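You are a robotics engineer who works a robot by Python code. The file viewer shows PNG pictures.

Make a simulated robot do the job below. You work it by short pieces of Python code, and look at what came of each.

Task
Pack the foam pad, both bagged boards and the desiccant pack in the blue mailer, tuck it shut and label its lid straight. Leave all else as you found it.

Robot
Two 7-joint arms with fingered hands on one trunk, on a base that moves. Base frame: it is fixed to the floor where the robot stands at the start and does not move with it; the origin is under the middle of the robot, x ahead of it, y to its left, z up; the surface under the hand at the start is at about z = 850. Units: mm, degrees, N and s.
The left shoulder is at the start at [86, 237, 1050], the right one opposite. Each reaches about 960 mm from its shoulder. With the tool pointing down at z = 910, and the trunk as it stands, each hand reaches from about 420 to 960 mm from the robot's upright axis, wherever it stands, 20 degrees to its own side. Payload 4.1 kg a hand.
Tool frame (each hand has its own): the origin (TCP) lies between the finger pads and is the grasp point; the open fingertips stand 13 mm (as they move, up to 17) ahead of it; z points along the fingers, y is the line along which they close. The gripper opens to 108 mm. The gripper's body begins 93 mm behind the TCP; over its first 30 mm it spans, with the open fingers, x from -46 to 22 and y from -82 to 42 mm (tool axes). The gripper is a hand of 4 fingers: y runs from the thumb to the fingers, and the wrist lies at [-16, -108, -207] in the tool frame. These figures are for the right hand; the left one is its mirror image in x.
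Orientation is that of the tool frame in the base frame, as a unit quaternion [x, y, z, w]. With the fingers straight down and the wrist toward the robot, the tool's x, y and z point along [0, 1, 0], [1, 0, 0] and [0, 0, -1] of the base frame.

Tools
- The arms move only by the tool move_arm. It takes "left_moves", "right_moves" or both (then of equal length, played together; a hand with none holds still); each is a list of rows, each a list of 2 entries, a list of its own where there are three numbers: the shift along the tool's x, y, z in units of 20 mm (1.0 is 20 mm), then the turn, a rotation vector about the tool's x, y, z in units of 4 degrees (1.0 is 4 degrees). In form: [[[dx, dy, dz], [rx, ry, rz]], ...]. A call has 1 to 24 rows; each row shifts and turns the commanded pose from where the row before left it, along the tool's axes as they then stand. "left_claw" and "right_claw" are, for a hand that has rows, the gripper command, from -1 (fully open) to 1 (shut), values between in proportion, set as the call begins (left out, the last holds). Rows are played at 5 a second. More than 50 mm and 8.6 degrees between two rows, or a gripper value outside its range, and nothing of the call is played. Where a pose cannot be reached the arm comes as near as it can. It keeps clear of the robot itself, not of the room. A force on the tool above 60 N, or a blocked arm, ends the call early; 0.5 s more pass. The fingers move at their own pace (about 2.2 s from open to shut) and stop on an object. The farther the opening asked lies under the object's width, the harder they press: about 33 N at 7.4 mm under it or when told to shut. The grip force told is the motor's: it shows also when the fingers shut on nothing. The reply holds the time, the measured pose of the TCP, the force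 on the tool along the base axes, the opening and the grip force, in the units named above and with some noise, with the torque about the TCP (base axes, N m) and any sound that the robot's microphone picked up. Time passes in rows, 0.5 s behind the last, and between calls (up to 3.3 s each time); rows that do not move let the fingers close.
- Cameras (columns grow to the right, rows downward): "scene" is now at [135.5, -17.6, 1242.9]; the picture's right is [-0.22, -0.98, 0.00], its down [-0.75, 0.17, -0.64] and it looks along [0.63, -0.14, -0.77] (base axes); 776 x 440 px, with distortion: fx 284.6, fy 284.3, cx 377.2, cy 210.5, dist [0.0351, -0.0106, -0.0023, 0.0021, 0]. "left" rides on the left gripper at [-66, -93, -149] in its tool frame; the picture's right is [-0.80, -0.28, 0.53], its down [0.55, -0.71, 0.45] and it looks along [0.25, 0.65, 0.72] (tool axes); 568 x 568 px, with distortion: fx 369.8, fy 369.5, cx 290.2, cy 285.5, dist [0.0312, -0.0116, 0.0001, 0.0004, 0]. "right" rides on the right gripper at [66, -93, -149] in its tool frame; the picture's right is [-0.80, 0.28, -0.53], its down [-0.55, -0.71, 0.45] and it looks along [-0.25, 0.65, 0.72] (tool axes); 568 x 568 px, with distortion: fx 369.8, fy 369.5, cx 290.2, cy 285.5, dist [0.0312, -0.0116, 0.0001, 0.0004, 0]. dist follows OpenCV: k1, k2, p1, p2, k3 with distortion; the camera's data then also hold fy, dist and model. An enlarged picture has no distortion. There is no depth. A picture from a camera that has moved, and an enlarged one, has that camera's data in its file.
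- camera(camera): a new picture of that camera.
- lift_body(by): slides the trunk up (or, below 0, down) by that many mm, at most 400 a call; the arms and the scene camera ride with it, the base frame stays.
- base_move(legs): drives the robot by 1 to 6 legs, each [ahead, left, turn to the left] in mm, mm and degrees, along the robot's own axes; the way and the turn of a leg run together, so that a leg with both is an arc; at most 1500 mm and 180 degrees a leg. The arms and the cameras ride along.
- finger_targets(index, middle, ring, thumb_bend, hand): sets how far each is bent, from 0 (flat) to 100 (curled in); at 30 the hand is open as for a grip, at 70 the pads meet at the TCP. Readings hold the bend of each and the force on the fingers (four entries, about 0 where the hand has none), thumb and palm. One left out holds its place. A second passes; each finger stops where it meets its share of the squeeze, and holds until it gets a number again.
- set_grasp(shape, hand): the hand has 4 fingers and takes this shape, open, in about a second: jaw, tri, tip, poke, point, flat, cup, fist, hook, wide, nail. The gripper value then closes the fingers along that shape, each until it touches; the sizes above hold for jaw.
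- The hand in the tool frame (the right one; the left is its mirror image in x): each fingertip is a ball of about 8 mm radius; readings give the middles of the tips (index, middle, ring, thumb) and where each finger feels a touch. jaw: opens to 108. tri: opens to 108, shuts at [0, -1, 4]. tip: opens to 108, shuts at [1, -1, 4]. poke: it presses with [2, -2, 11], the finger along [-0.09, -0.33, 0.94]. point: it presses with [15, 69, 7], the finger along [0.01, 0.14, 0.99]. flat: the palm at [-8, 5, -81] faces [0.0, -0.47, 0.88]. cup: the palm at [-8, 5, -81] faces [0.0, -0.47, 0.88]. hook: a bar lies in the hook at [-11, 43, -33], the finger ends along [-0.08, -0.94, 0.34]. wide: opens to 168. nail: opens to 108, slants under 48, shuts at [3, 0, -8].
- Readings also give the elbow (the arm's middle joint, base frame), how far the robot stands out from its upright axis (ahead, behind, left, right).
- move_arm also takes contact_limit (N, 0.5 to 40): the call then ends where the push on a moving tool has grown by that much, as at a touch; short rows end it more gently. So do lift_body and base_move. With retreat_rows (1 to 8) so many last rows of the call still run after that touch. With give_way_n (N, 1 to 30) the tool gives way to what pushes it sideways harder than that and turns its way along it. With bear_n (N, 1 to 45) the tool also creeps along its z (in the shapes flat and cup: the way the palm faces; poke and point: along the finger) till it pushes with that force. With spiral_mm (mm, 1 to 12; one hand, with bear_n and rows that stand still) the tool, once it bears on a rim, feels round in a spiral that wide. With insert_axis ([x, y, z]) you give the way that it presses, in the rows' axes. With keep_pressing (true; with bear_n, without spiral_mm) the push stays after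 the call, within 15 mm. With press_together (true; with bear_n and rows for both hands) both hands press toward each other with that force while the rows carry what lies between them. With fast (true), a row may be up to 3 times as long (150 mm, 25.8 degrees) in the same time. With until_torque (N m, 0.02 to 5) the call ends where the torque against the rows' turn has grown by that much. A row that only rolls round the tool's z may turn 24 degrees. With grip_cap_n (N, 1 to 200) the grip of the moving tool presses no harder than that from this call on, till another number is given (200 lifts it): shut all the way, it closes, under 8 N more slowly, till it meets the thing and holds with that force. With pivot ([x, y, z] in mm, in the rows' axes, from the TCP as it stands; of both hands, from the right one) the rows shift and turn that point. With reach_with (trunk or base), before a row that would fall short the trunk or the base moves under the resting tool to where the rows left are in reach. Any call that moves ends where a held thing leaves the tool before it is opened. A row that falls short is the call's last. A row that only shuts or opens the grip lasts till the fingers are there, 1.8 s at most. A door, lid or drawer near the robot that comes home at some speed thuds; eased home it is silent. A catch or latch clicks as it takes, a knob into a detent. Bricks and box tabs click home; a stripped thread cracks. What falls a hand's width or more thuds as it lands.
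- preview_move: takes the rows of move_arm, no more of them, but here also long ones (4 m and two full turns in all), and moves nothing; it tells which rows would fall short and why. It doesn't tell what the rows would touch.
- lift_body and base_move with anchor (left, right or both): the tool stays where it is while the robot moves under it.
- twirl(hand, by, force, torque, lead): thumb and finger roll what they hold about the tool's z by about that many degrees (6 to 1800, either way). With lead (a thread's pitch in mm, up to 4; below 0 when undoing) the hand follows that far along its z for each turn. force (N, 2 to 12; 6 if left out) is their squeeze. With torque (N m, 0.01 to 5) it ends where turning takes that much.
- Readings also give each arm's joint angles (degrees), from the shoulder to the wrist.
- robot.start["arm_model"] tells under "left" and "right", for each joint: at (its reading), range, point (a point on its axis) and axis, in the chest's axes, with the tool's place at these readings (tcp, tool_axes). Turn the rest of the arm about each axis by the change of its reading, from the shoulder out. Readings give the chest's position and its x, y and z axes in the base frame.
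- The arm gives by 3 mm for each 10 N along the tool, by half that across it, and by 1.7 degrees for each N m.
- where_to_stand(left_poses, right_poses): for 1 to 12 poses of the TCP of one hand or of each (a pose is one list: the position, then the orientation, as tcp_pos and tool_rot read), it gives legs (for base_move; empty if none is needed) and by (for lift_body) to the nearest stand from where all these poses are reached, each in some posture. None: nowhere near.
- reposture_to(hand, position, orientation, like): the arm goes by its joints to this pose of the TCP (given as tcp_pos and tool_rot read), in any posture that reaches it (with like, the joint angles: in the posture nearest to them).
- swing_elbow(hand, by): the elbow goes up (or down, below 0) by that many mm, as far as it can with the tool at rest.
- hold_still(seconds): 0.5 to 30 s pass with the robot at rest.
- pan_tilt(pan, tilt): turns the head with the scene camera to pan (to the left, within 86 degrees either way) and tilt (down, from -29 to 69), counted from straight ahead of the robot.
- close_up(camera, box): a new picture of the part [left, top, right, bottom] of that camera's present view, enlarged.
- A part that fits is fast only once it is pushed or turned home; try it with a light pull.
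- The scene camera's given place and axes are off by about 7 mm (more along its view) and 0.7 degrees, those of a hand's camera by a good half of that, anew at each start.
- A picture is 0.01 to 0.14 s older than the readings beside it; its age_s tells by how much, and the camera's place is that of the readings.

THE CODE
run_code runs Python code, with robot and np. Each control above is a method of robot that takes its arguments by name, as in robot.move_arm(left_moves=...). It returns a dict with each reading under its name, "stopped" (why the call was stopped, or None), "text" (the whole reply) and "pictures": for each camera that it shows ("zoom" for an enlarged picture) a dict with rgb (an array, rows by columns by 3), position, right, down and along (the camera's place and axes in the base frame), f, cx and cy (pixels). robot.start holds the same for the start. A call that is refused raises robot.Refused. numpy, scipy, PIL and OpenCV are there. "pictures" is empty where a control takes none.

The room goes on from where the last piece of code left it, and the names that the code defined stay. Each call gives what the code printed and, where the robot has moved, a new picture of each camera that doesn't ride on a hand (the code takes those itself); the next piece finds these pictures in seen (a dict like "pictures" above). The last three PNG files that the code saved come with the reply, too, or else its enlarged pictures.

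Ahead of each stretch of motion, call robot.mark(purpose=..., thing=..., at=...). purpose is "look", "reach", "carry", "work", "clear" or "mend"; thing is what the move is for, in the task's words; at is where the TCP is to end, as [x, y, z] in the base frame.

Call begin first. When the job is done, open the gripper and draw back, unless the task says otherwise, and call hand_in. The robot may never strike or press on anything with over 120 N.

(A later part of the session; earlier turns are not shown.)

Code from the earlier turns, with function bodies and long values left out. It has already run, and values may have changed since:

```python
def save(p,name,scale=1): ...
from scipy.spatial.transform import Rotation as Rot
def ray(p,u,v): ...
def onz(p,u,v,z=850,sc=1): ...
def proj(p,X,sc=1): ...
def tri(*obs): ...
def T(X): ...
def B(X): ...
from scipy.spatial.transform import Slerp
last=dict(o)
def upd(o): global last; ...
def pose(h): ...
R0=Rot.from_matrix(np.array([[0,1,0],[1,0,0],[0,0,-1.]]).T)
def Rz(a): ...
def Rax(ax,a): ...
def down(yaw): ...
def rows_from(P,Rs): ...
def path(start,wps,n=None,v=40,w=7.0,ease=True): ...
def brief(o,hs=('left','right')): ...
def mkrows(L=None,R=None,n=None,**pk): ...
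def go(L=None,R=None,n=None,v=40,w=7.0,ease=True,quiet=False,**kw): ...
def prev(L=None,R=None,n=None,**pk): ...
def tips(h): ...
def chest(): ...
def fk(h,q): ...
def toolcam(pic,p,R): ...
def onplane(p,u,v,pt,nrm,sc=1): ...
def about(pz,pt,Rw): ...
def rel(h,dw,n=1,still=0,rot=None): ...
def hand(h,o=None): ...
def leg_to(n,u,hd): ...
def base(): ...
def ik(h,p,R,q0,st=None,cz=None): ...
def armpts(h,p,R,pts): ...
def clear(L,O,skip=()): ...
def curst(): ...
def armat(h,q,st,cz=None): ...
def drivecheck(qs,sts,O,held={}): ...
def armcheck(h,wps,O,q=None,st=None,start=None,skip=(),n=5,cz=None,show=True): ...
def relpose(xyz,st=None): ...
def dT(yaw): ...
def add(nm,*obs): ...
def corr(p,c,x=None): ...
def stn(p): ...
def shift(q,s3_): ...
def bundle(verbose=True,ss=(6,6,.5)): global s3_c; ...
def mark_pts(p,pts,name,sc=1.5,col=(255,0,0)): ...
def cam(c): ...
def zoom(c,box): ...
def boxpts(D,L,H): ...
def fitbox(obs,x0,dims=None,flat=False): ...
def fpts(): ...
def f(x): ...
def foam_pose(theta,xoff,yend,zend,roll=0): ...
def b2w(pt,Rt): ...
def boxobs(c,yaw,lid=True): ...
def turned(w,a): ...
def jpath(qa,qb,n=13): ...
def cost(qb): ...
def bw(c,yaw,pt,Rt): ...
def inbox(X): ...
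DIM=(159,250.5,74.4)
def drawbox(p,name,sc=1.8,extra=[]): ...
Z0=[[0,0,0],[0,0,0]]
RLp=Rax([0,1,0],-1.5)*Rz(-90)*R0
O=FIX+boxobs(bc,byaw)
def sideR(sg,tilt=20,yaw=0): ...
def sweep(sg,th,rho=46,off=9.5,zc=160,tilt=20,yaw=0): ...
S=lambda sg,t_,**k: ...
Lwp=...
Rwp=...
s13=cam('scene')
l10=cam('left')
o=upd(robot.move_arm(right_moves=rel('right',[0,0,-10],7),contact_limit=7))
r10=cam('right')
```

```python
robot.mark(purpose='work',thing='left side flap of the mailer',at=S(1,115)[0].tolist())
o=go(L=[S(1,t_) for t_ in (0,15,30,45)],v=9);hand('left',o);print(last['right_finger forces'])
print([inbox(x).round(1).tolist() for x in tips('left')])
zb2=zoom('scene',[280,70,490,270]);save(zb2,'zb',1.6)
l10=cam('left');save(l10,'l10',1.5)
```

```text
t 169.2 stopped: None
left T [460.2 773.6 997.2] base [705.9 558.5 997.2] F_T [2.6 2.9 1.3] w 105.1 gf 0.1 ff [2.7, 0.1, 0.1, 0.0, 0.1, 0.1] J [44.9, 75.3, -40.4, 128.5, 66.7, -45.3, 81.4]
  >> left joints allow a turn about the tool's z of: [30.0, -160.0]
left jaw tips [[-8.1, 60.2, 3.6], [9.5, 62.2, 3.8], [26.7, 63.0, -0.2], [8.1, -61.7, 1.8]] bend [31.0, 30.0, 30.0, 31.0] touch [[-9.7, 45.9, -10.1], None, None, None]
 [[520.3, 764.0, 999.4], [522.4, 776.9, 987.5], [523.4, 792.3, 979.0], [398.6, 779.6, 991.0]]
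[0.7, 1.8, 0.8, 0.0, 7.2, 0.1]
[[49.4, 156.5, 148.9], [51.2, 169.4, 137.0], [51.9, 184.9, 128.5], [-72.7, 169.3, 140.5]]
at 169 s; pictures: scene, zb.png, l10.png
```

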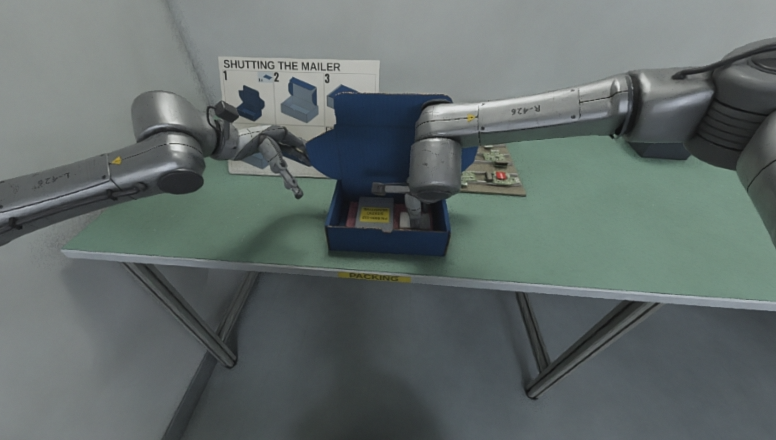

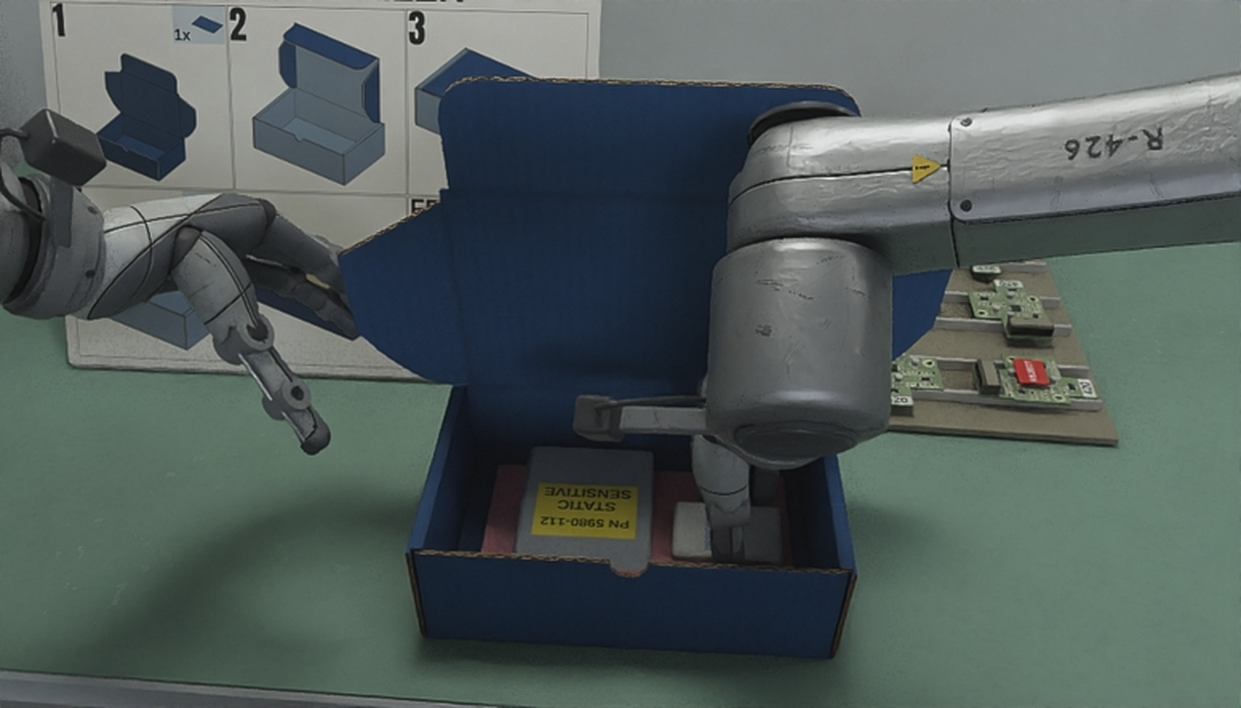

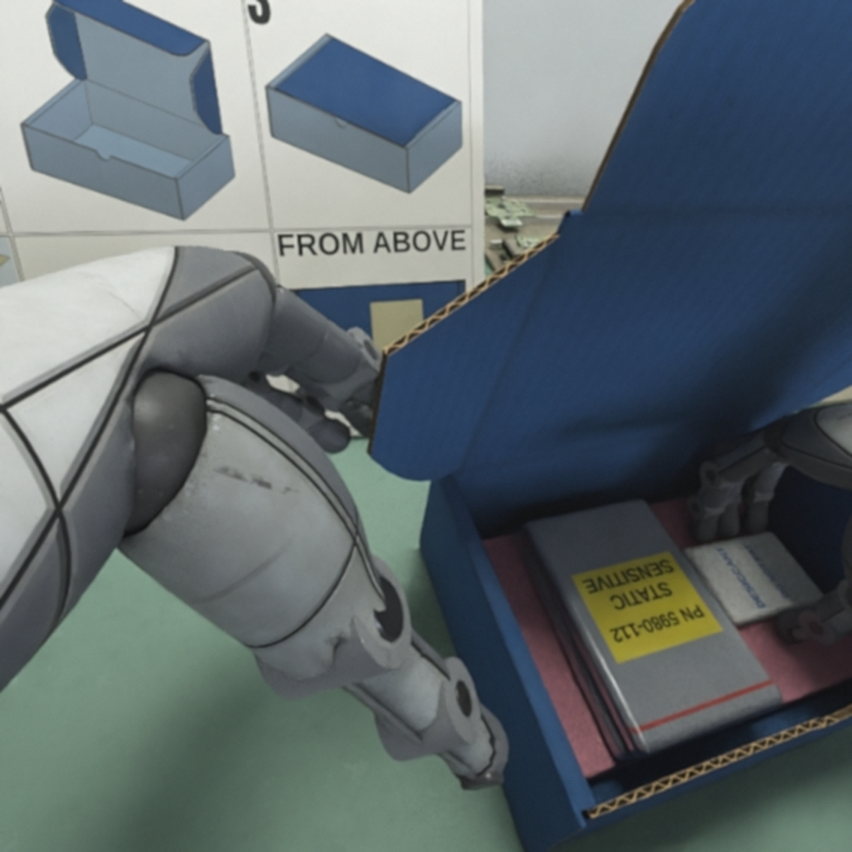

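```python
ob=[('FLt',zb2,405,553,1.6),('FRt',zb2,858,571,1.6),('FLb',zb2,421,636,1.6),('FRb',zb2,835,659,1.6),('BLt',zb2,452,386,1.6),('FLt',l10,583,820,1.5),('BLt',l10,432,481,1.5),('BLb',l10,420,546,1.5)]
bc,bR,bd=fitbox(ob,[466,608,850,0,0,0],dims=DIM,flat=True);byaw=np.degrees(bR.as_rotvec()[2])
for nm,a,b in [('flap tip',(338,253),(384,351)),('flap root',(439,203),(559,236)),('lid corner',(441,190),(568,212)),('flap 2',(357,335),(369,452))]:
    X,e=tri((zb2,*a,1.6),(l10,*b,1.5));print(nm,inbox(X),e)
p,R=pose('left');print('touch',inbox(p+R.apply([-9.7,45.9,-10.1])))
o=upd(robot.hold_still(seconds=0.5));print(o['left_mean force'],T(o['left_mean force']),T(o['right_mean force']));hand('right',o)
```

```text
fit [462.6 609.3 850.    1.    0.    0. ] rms mm 2.47
flap tip [ 40.  172.6 191.1] [0.5, 0.5]
flap root [ 53.6 113.8 218. ] [0.7, 0.7]
lid corner [ 55.1 112.2 225.1] [0.7, 0.7]
flap 2 [ 48.9 172.6 131.7] [1.7, 1.7]
touch [ 46.6 162.1 160.3]
[2.23, 0.97, 0.47] [1.7 1.7 0.5] [ 1.1 -0.3  8.6]
right wide tips [[8.2, 33.1, 4.5], [-9.3, 31.5, 4.3], [-27.6, 29.8, -0.1], [-3.1, -34.2, 3.2]] bend [52.0, 52.0, 54.0, 51.0] touch [[13.0, 33.8, 13.1], [-12.7, 31.0, 12.7], [-27.9, 23.4, 2.2], [-0.6, -38.3, 12.0]]
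 [[497.9, 561.0, 873.4], [495.9, 543.5, 873.6], [493.8, 525.3, 878.1], [430.3, 551.2, 874.7]]
at 170 s; pictures: scene
```

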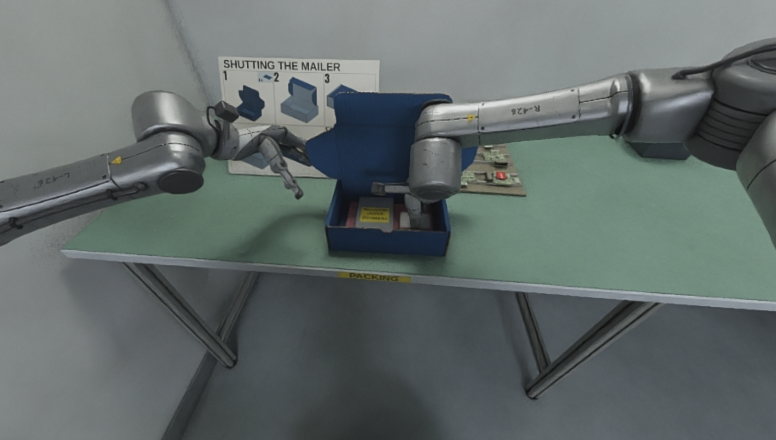

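```python
def sw(sg,th,cx=66,rho=49,off=9.5,zc=148,tilt=48,yaw=0):
    t=np.radians(th); P=np.array([cx-rho*np.sin(t)+off*np.cos(t),sg*(112+rho*np.cos(t)+off*np.sin(t)),zc])
    Rt=sideR(sg,tilt,yaw); return b2w(P-Rt.apply([-sg*9,61.5,4.5]),Rt)
a=mkrows(L=[sw(1,35,yaw=5),sw(1,50,yaw=8),sw(1,65,yaw=10),sw(1,78,yaw=10)],v=8,w=3)
n_=len(a['left_moves'])
o=upd(robot.move_arm(left_moves=a['left_moves']+[Z0]*2,right_moves=rel('right',[0,0,-2.2],1,n_+1)));brief(o);hand('left',o);hand('right',o);print(T(o['left_mean force']),T(o['right_mean force']))
print([inbox(x).round(1).tolist() for x in tips('left')])
zb2=zoom('scene',[280,70,490,270]);save(zb2,'zb',1.6)
l10=cam('left');save(l10,'l10',1.5)
```

```text
t 172.5 stopped: None
left T [418.2 739.1 996.7] base [654.4 541.3 996.7] F_T [1.9 2.2 0.3] w 105.1 gf 0.1 ff [2.5, 0.0, 0.0, 0.0, 0.1, 0.1] J [40.6, 69.8, -39.5, 141.5, 42.2, -61.8, 107.9]
right T [464.2 554.  877.5] base [631.3 351.9 877.5] F_T [ 0.4  0.9 12.1] w 57.9 gf 0.1 ff [2.7, 2.0, 0.0, 0.1, 7.8, 0.0] J [94.4, 42.0, -90.0, 102.5, -120.9, 70.3, -89.3]
  >> left joints allow a turn about the tool's z of: [60.0, -80.0]
  >> right joints allow a turn about the tool's z of: [290.0, -50.0]
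left jaw tips [[-8.9, 60.0, 4.3], [8.9, 62.2, 3.6], [26.7, 63.0, -0.2], [8.1, -61.7, 1.8]] bend [31.0, 30.0, 30.0, 31.0] touch [[-12.2, 56.5, 7.4], None, None, None]
 [[478.9, 741.7, 999.9], [478.4, 755.6, 988.5], [476.2, 771.2, 979.4], [356.9, 731.6, 989.5]]
right wide tips [[8.7, 37.8, 4.2], [-8.7, 37.8, 3.8], [-27.7, 41.1, 0.4], [-3.0, -36.2, 2.6]] bend [48.0, 47.0, 46.0, 50.0] touch [[13.1, 40.5, 12.6], [-12.0, 37.2, 13.2], None, [0.1, -39.8, 12.7]]
 [[502.2, 561.9, 873.4], [501.9, 544.5, 873.7], [504.8, 525.5, 877.1], [428.0, 551.7, 874.9]]
[ 2.   2.1 -0.4] [ 1.   0.7 12.6]
[[18.7, 132.1, 149.4], [18.5, 146.0, 138.0], [16.5, 161.6, 128.9], [-103.5, 124.2, 139.0]]
at 173 s; pictures: scene, zb.png, l10.png
```

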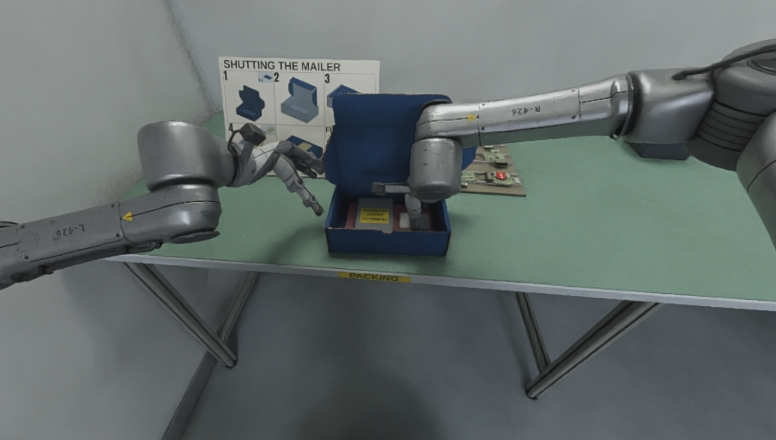

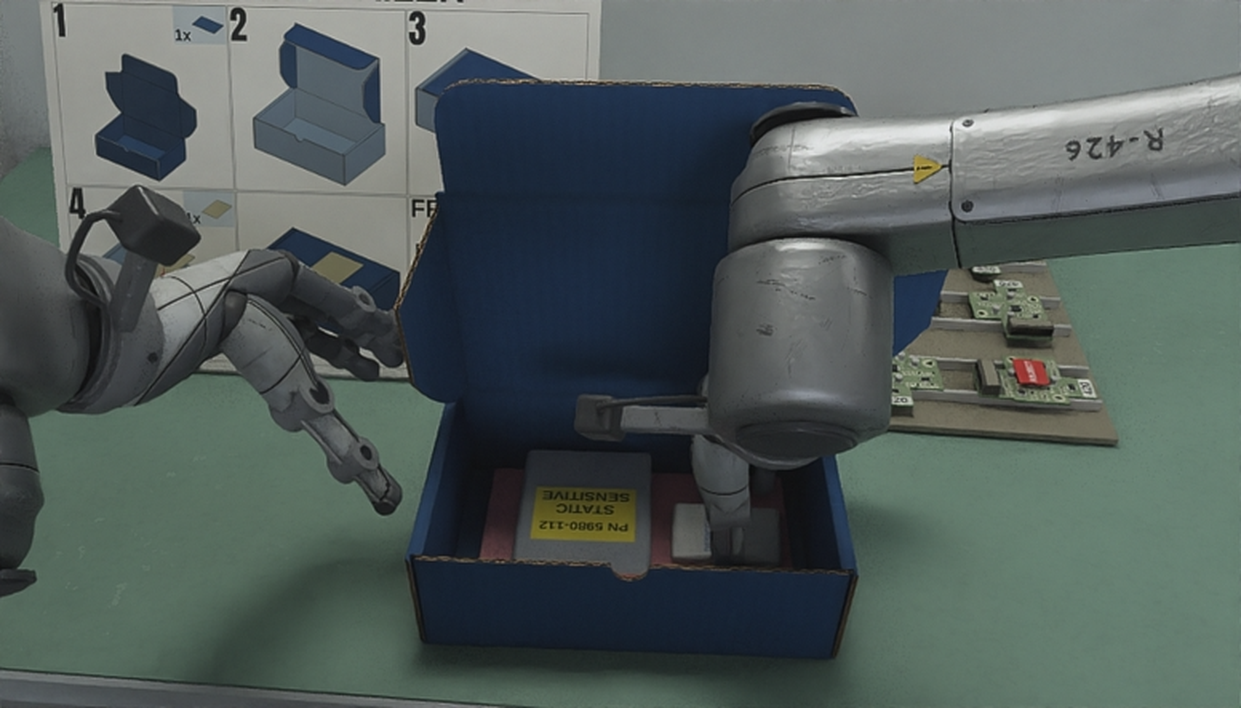

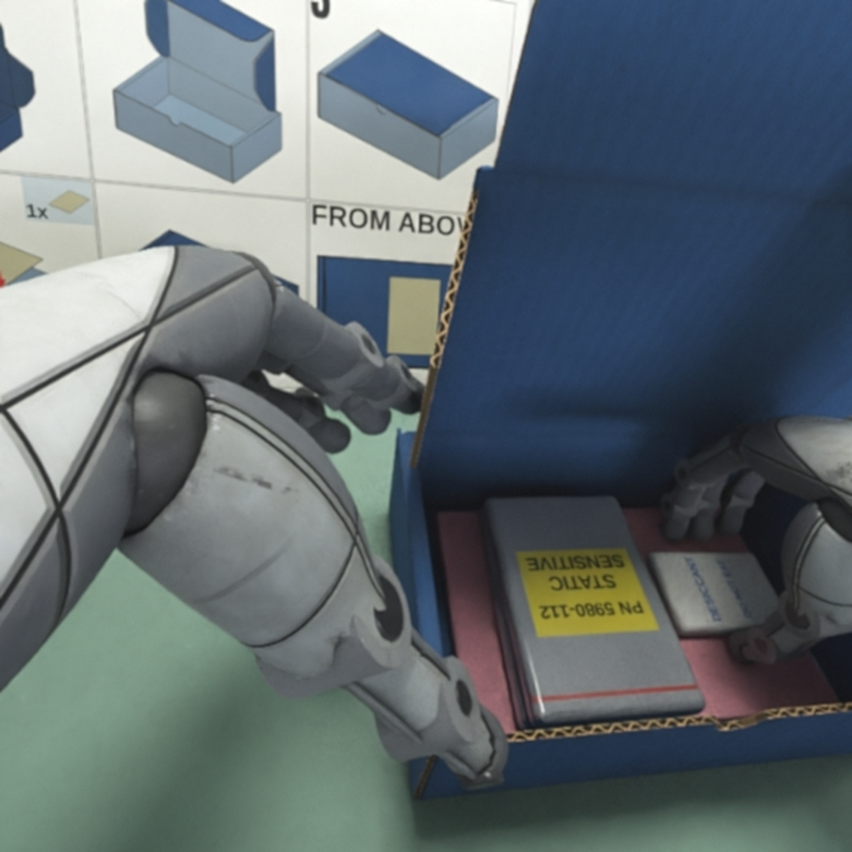

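```python
ob=[('FLt',zb2,405,557,1.6),('FRt',zb2,858,571,1.6),('FLb',zb2,421,641,1.6),('FRb',zb2,835,659,1.6),('BLt',l10,398,431,1.5),('FLb',l10,415,799,1.5),('notch',l10,738,727,1.5)]
bc,bR,bd=fitbox(ob,[463,608,850,0,0,0],dims=DIM,flat=True);byaw=np.degrees(bR.as_rotvec()[2])
def flapang(root,tip,sg):
    d=tip-root; return np.degrees(np.arctan2(-d[0],sg*d[1]))
P={}
for nm,a,b in [('tip',(396,309),(433,369)),('root',(435,209),(475,191)),('corner',(437,192),(480,167))]:
    X,e=tri((zb2,*a,1.6),(l10,*b,1.5));P[nm]=inbox(X);print(nm,P[nm],e)
print(flapang(P['root'],P['tip'],1))
Wf=[sw(1,90,cx=68,yaw=5),sw(1,102,cx=69,yaw=0),sw(1,114,cx=70,yaw=-3)]
prev(L=Wf,v=8,w=3)
a=mkrows(L=Wf,v=8,w=3)
o=upd(robot.move_arm(left_moves=a['left_moves']+[Z0]*3));brief(o);hand('left',o);print(T(o['left_mean force']))
zb3=zoom('scene',[280,70,490,270]);save(zb3,'zb0',1.6)
l11=cam('left');save(l11,'l11',1.5)
```

```text
fit [459.1 610.  850.    2.2   0.    0. ] rms mm 0.97
tip [  2.3 130.8 182.6] [1.3, 1.3]
root [ 55.6 114.  216.3] [0.7, 0.7]
corner [ 60.6 112.7 223.3] [0.0, 0.0]
72.54463933602199
6 rows: every row is in reach
left fingertips at the last pose, as now bent (base frame): [[698.0, 494.0, 997.0], [704.0, 506.0, 985.0], [711.0, 520.0, 976.0], [590.0, 552.0, 988.0]]
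t 174.4 stopped: None
left T [416.  722.2 994.5] base [646.3 526.3 994.5] F_T [-0.   1.5  0.3] w 105.1 gf 0.0 ff [1.5, 0.0, 0.1, 0.1, 0.0, 0.1] J [44.1, 71.4, -41.5, 137.7, 54.4, -51.6, 93.9]
right T [463.2 553.2 877.5] base [630.1 351.6 877.5] F_T [ 2.   0.6 12.1] w 58.1 gf 0.8 ff [2.5, 1.8, 0.0, 0.0, 7.6, 0.0] J [94.3, 41.9, -90.0, 102.4, -120.9, 70.3, -89.2]
  >> left joints allow a turn about the tool's z of: [30.0, -100.0]
left jaw tips [[-9.1, 60.5, 3.8], [8.9, 62.2, 3.6], [26.7, 63.0, -0.2], [8.1, -61.7, 1.8]] bend [30.0, 30.0, 30.0, 31.0] touch [[-14.3, 69.0, 7.4], None, None, None]
 [[476.3, 711.8, 997.8], [478.3, 725.3, 985.9], [479.4, 741.0, 976.9], [354.4, 728.2, 987.7]]
[0.  1.6 0.5]
at 174 s; pictures: scene, zb0.png, l11.png
```

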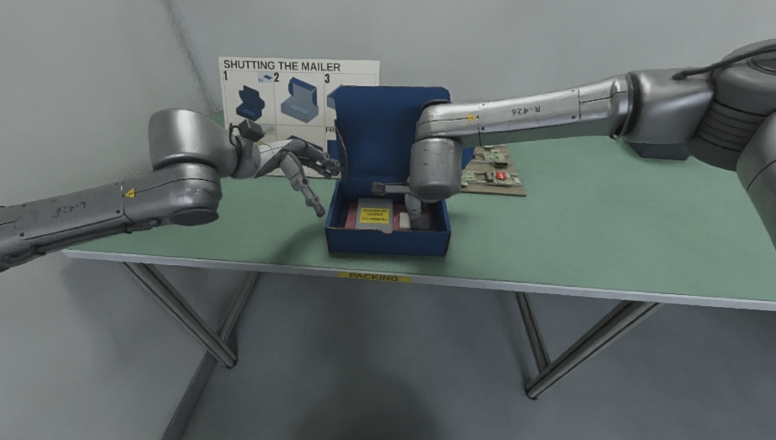

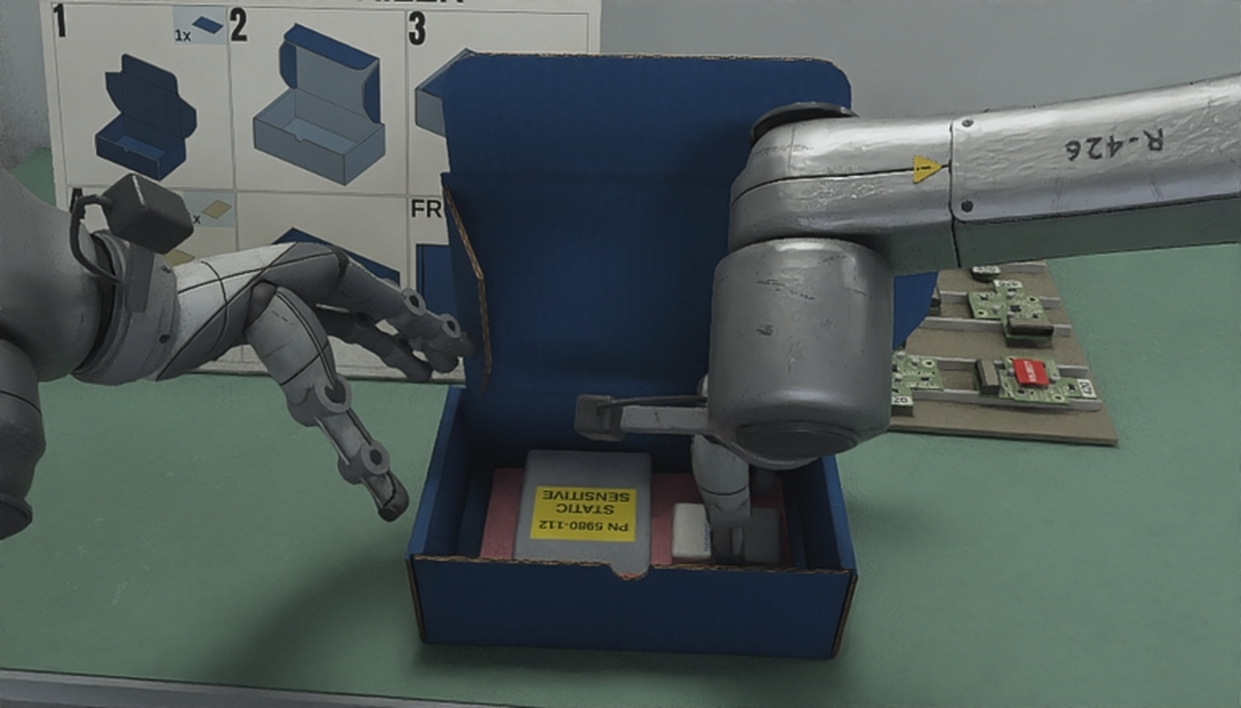

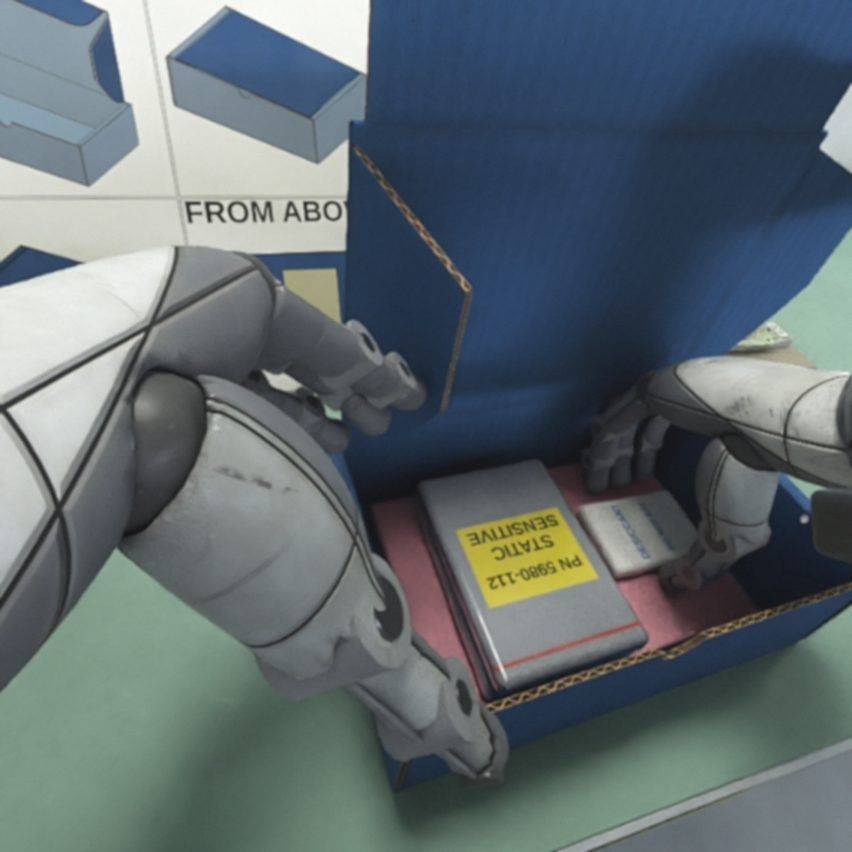

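```python
P={}
for nm,a,b in [('tip',(483,276),(472,289)),('root',(447,191),(356,147)),('corner',(441,173),(351,121))]:
    X,e=tri((zb3,*a,1.6),(l11,*b,1.5));P[nm]=inbox(X);print(nm,P[nm],e)
print('held at',flapang(P['root'],P['tip'],1))
for th_ in (100,86):
    a=mkrows(L=[sw(1,th_,cx=73,rho=52,yaw=-3)],n=2,ease=False)
    o=upd(robot.move_arm(left_moves=a['left_moves']));print(th_,last['left_finger forces'],inbox(tips('left')[0]))
    if last['left_finger forces'][0]<0.2: break
zb3=zoom('scene',[280,70,490,270]);save(zb3,'zb',1.6)
l11=cam('left');save(l11,'l11',1.5)
```

```text
tip [ 20.2  84.3 194.1] [0.6, 0.6]
root [ 77.2 110.5 217. ] [1.2, 1.2]
corner [ 77.9 112.8 226.3] [0.1, 0.1]
held at 114.78989195771844
100 [1.0, 0.0, 0.0, 0.0, 0.0, 0.0] [ 20.5 113.8 150.1]
86 [1.0, 0.0, 0.1, 0.0, 0.0, 0.1] [ 14.3 124.4 146.4]
at 177 s; pictures: scene, zb.png, l11.png
```

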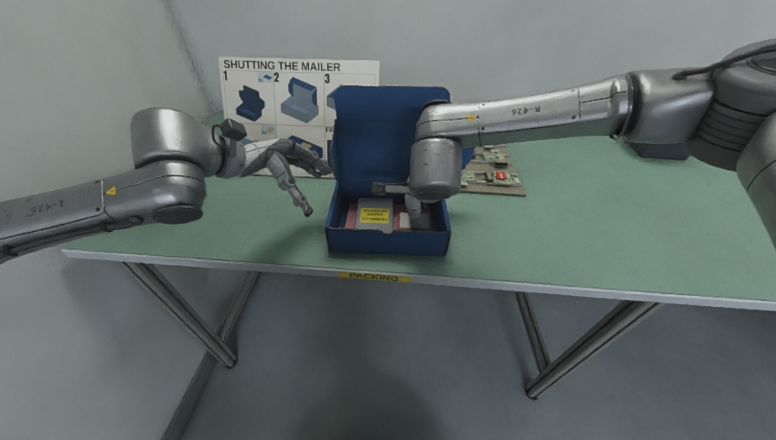

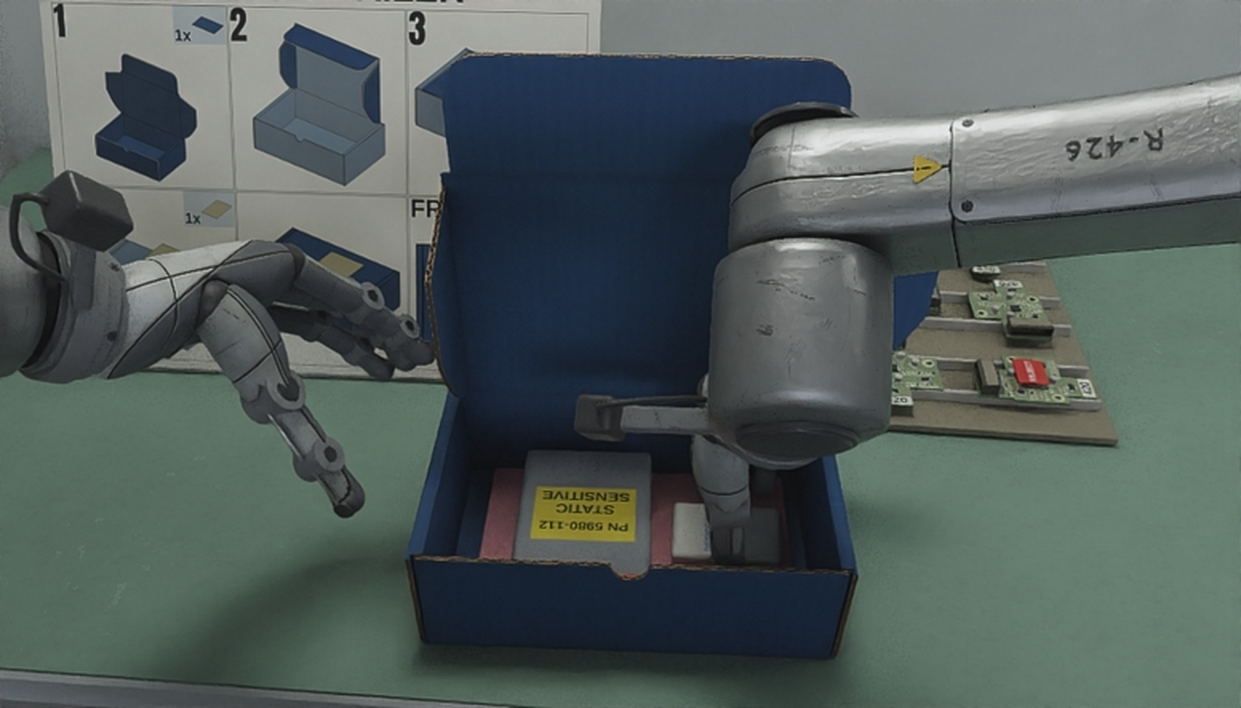

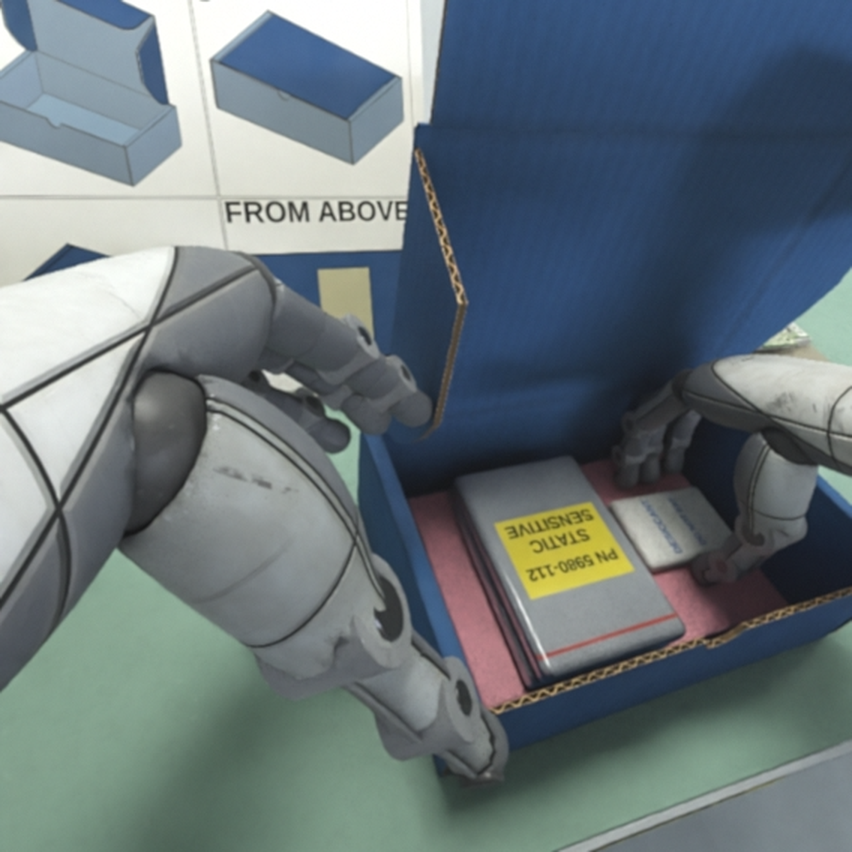

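```python
p=zoom('scene',[280,70,490,270]); save(p,'a.png',1)
pl=cam('left'); save(pl,'b.png',1)
pr=cam('right'); save(pr,'c.png',1)
print(last['text'] if 'text' in last else last)
```

```text
clock: 177.0
left_tcp_pos: [653.1, 547.8, 994.6]
left_tool_rot: [0.773, 0.523, -0.298, 0.201]
left_ft_force: [1.0, 1.2, -0.1]
left_torque: [-0.01, -0.01, 0.1]
left_grip_width: 102.5
left_finger_force: 0.1
left_shape: jaw
left_bend: [35.0, 30.0, 30.0, 31.0]
left_finger forces: [1.0, 0.0, 0.1, 0.0, 0.0, 0.1]
left_fingertips: [[-8.2, 54.0, 4.3], [8.9, 62.2, 3.6], [26.7, 63.0, -0.2], [8.1, -61.7, 1.8]]
left_touch: [[-13.4, 58.7, 11.9], -, -, -]
left_joint angles: [42.0, 75.1, -39.9, 137.3, 57.5, -48.3, 91.3]
left_elbow: [508.6, 1051.6, 1079.6]
right_tcp_pos: [630.1, 351.6, 877.5]
right_tool_rot: [0.829, 0.559, 0.002, -0.001]
right_ft_force: [1.3, -0.7, 12.0]
right_torque: [0.07, 0.11, -0.03]
right_grip_width: 58.1
right_finger_force: 1.3
right_shape: wide
right_bend: [47.0, 47.0, 46.0, 50.0]
right_finger forces: [2.6, 1.9, 0.0, 0.0, 7.7, 0.1]
right_fingertips: [[8.7, 37.8, 4.2], [-8.7, 39.0, 5.2], [-27.7, 41.1, 0.4], [-3.0, -36.2, 2.6]]
right_touch: [[12.3, 40.4, 12.8], [-12.0, 37.8, 13.9], -, [0.4, -40.0, 12.3]]
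right_joint angles: [94.3, 41.9, -90.0, 102.4, -120.9, 70.3, -89.2]
right_elbow: [364.5, 111.9, 1209.7]
left joints allow a turn about the tool's z of: [30.0, -100.0]
trunk travel left (down, up): [-630.0, 310.0]
robot x, y, heading: [67.3, 597.3, -21.0]
stands out: [686.0, 289.0, 653.0, 419.0]
chest position: [72.9, 598.1, 1122.6]
chest axes: [[0.9341, -0.3571, -0.003], [0.3571, 0.9341, -0.0014], [0.0033, 0.0002, 1.0]]
head pan, tilt: [4.9, 42.1]
at 177 s; pictures: a.png.png, b.png.png, c.png.png
```

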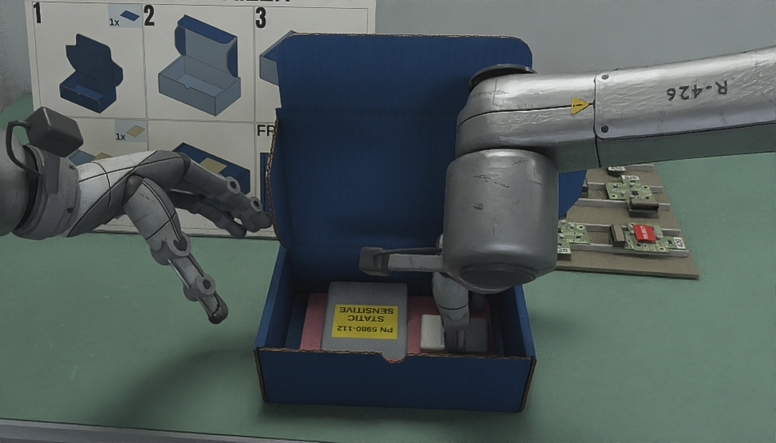

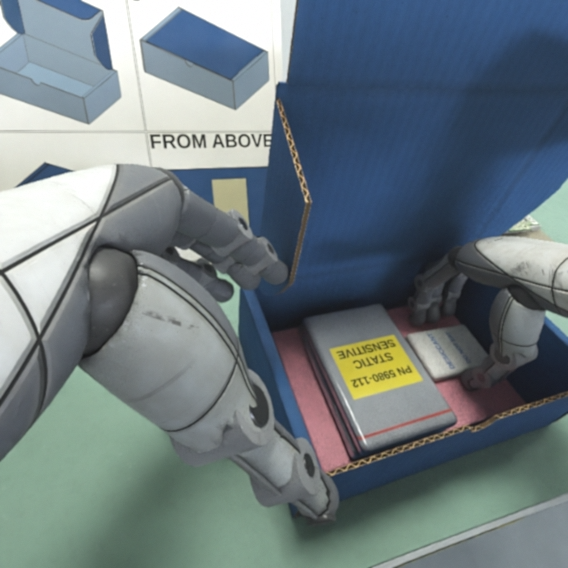

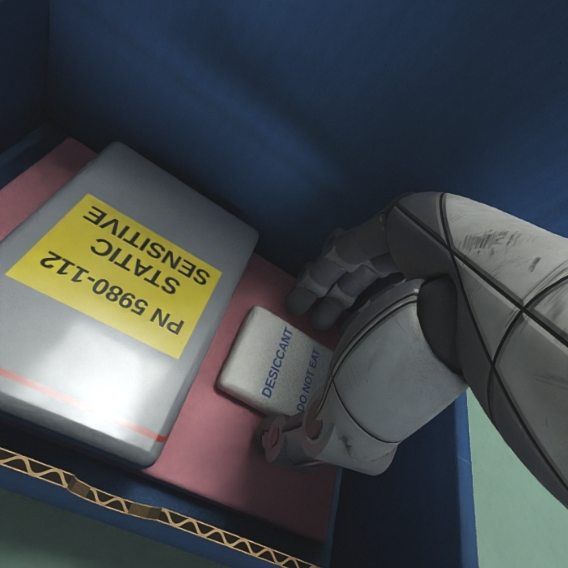

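```python
def sw2(sg,th,cx=74,rho=47,off=9.5,zc=146,tilt=48,yaw=0,tipy=56):
    t=np.radians(th); P=np.array([cx-rho*np.sin(t)+off*np.cos(t),sg*(112+rho*np.cos(t)+off*np.sin(t)),zc])
    Rt=sideR(sg,tilt,yaw); return b2w(P-Rt.apply([-sg*8.5,tipy,4.5]),Rt)
W=[sw2(1,95,74,50,yaw=-3,tipy=54),sw2(1,110,75,47,yaw=-3,tipy=54),sw2(1,125,78,47,yaw=-3,tipy=54),sw2(1,140,82,47,yaw=-3,tipy=54),sw2(1,152,86,47,yaw=-3,tipy=54)]
armcheck('left',W,O,skip=('box','lid'))
print([o[0] for o in O])
for w in W: print(inbox(w[0]).round(0))
print(inbox(pose('left')[0]), [inbox(t).round(0) for t in tips('left')])
```

```text
left T [424.  738.  994.2] q [ 44.  73. -41. 135.  57. -49.  91.] err 0.0 elbow [ 113. 1158. 1073.] (64, 'fing', 'mailer')
left T [428.7 725.9 994.2] q [ 45.  71. -42. 135.  56. -51.  92.] err 0.0 elbow [ 126. 1150. 1066.] (60, 'fing', 'mailer')
left T [435.6 714.1 994.2] q [ 46.  68. -43. 134.  55. -52.  92.] err 0.0 elbow [ 139. 1140. 1060.] (56, 'fing', 'tuck')
left T [446.5 703.8 994.2] q [ 48.  66. -44. 132.  54. -53.  92.] err 0.0 elbow [ 152. 1130. 1055.] (47, 'fing', 'tuck')
left T [457.8 697.1 994.2] q [ 49.  64. -45. 130.  54. -54.  92.] err 0.0 elbow [ 163. 1122. 1052.] (40, 'fing', 'tuck')
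['table', 'wallL', 'rack', 'cardL', 'cardR', 'disp', 'tray', 'mailer', 'lid', 'tuck']
[-30. 129. 144.]
[-26. 117. 144.]
[-19. 105. 144.]
[ -9.  94. 144.]
[  2.  87. 144.]
[-39.1 136.4 144.1] [array([ 14., 124., 146.]), array([ 23., 137., 135.]), array([ 25., 153., 126.]), array([-100.,  145.,  137.])]
at 177 s; pictures: none, as the robot has not moved
```

```python
robot.mark(purpose='work',thing='left side flap of the mailer lid',at=list(W[-1][0]))
o=go(L=W,v=9,contact_limit=6)
print([inbox(t).round(0) for t in tips('left')], last['left_touch'], last['left_bend'], last['left_torque'])
p=zoom('scene',[280,70,490,270]); save(p,'a',1)
pl=cam('left'); save(pl,'b',1)
```

```text
t 180.3 stopped: None
left T [457.4 697.7 994. ] base [676.2 488.6 994. ] F_T [-1.8  1.3 -0.3] w 102.8 gf 0.1 ff [0.7, 0.6, 0.0, 0.1, 0.1, 0.1] J [49.5, 64.3, -44.4, 130.5, 54.4, -54.5, 92.0]
  >> left joints allow a turn about the tool's z of: [40.0, -100.0]
[array([ 53.,  75., 144.]), array([ 62.,  90., 133.]), array([ 66., 104., 126.]), array([-60.,  96., 137.])] [[-12.8, 57.5, 11.9], [5.0, 68.8, 4.2], None, None] [36.0, 30.0, 30.0, 31.0] [0.02, 0.01, 0.06]
at 180 s; pictures: scene, a.png, b.png
```

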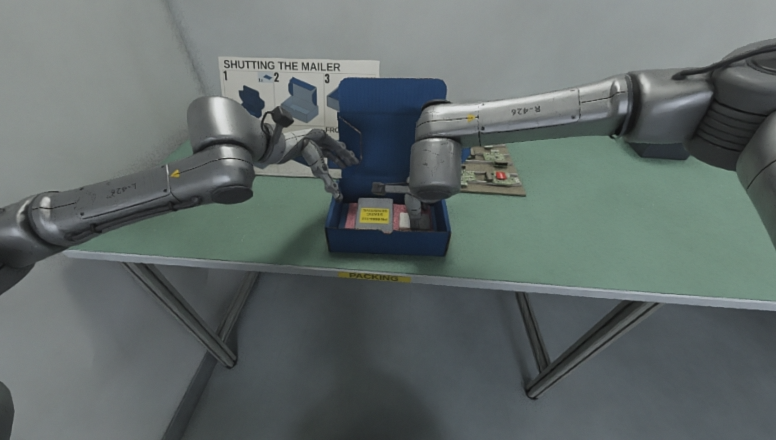

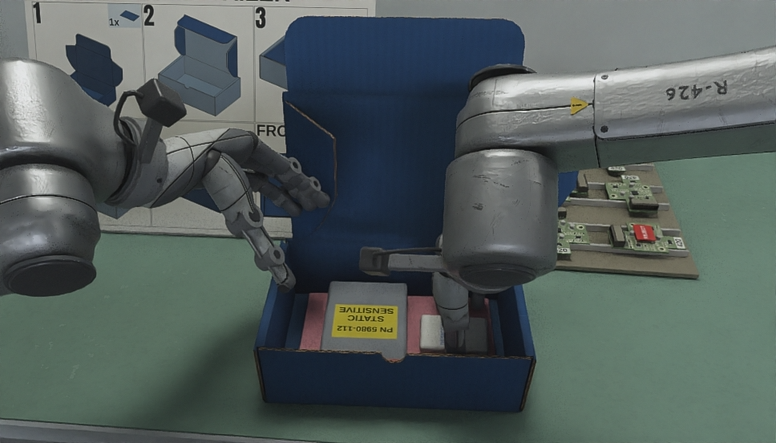

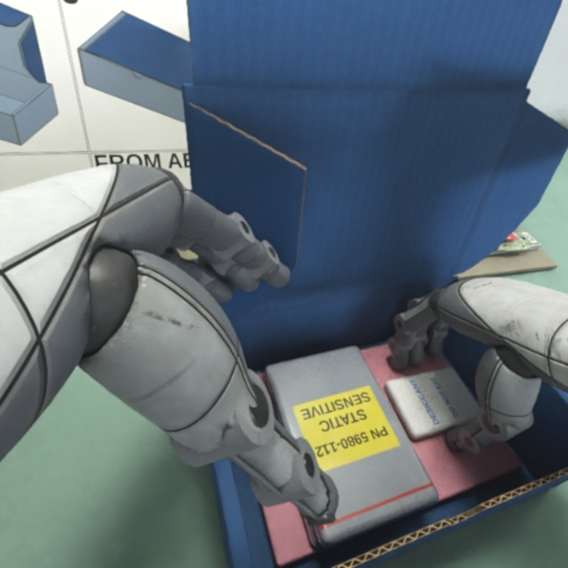

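```python
tip=tri((p,335,137,1),(pl,306,168,1)); root=tri((p,284,100,1),(pl,190,102,1))
print(tip,root)
tip=inbox(tip[0] if isinstance(tip,tuple) else tip); root=inbox(root[0] if isinstance(root,tuple) else root)
print(tip,root,np.linalg.norm(tip-root))
```

```text
(array([ 735.3,  438.5, 1050.3]), [0.7, 0.7]) (array([ 789.1,  474.7, 1067.4]), [0.5, 0.5])
[ 73.8  59.1 199.8] [113.1 110.6 216.9] 67.01820034816654
at 180 s; pictures: none, as the robot has not moved
```

```python
W=[sw2(1,135,80,47,yaw=-3,tipy=54),sw2(1,115,77,47,yaw=-3,tipy=54),sw2(1,95,77,47,yaw=-3,tipy=54),sw2(1,80,78,47,yaw=-3,tipy=54)]
robot.mark(purpose='clear',thing='left side flap of the mailer lid',at=list(W[-1][0]))
o=go(L=W,v=14)
print([inbox(t).round(0) for t in tips('left')], last['left_touch'], last['left_bend'], last['left_torque'])
p=zoom('scene',[280,70,490,270]); save(p,'a',1)
pl=cam('left'); save(pl,'b',1)
```

```text
t 182.2 stopped: None
left T [433.7 750.2 994.2] base [672.8 546.1 994.2] F_T [-0.4  0.7 -0.2] w 104.7 gf 0.0 ff [0.2, 0.0, 0.0, 0.0, 0.0, 0.0] J [43.2, 74.4, -40.7, 133.8, 59.4, -47.1, 88.4]
  >> left joints allow a turn about the tool's z of: [30.0, -150.0]
[array([ 41., 128., 147.]), array([ 41., 143., 133.]), array([ 44., 158., 126.]), array([-81., 149., 137.])] [[-12.8, 57.5, 11.9], [5.0, 68.8, 4.2], None, None] [30.0, 30.0, 30.0, 31.0] [0.04, 0.03, 0.02]
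at 182 s; pictures: scene, a.png, b.png
```

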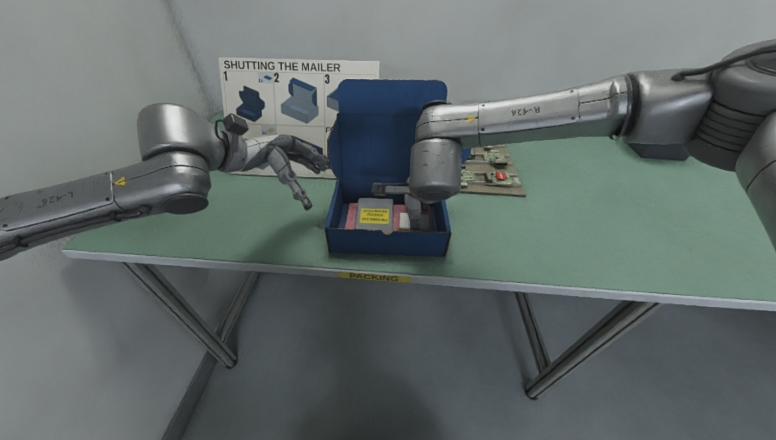

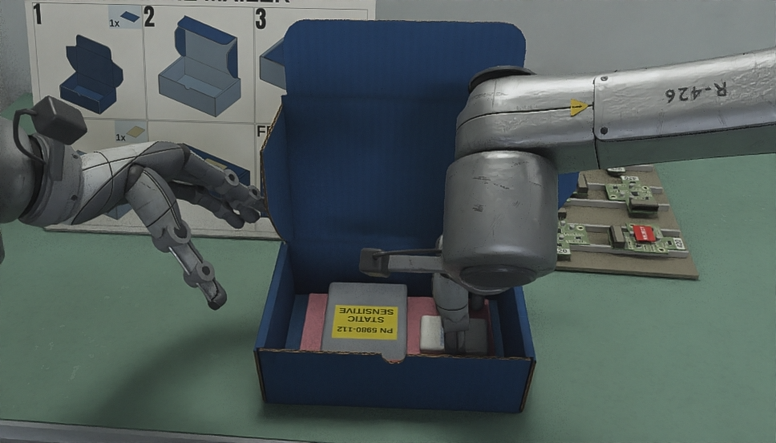

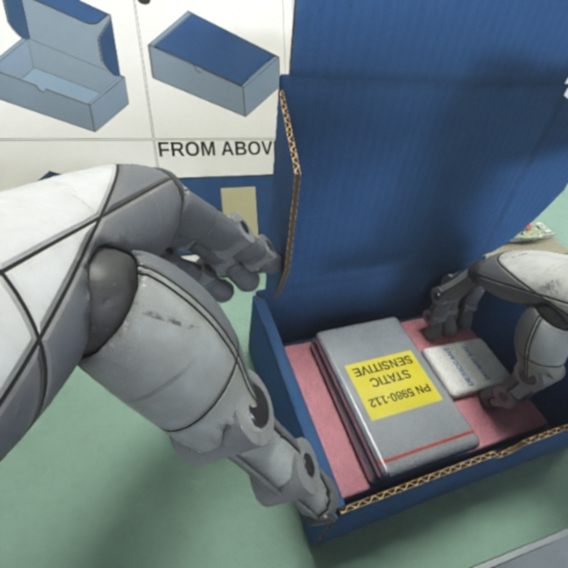

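```python
def lidflap(root,tip,sg):
    a=np.arctan2(root[0]-78,root[2]-74.5); sv=np.array([np.sin(a),0,np.cos(a)]); nv=np.array([-np.cos(a),0,np.sin(a)])
    d=tip-np.array([78,sg*112,74.5]); return round(np.degrees(a),1), round(np.degrees(np.arctan2(d@nv,sg*d[1])),1), round(d@sv,1), round(np.hypot(d@nv,d[1]),1)
tip=tri((p,262,150,1),(pl,298,173,1)); root=tri((p,283,104,1),(pl,283,91,1))
print(tip,root)
tip=inbox(tip[0]); root=inbox(root[0]); print(tip,root,lidflap(root,tip,1))
z=zoom('left',[200,60,400,320]); save(z,'c',1)
z2=zoom('scene',[215,55,385,180]); save(z2,'d',1)
```

```text
(array([ 725.9,  507.9, 1053.6]), [1.0, 1.0]) (array([ 781.1,  477.2, 1068.6]), [0.3, 0.3])
[ 42.6 121.9 203.1] [104.8 110.5 218.1] (np.float64(10.6), np.float64(80.4), np.float64(119.9), np.float64(59.2))
at 182 s; pictures: c.png, d.png
```

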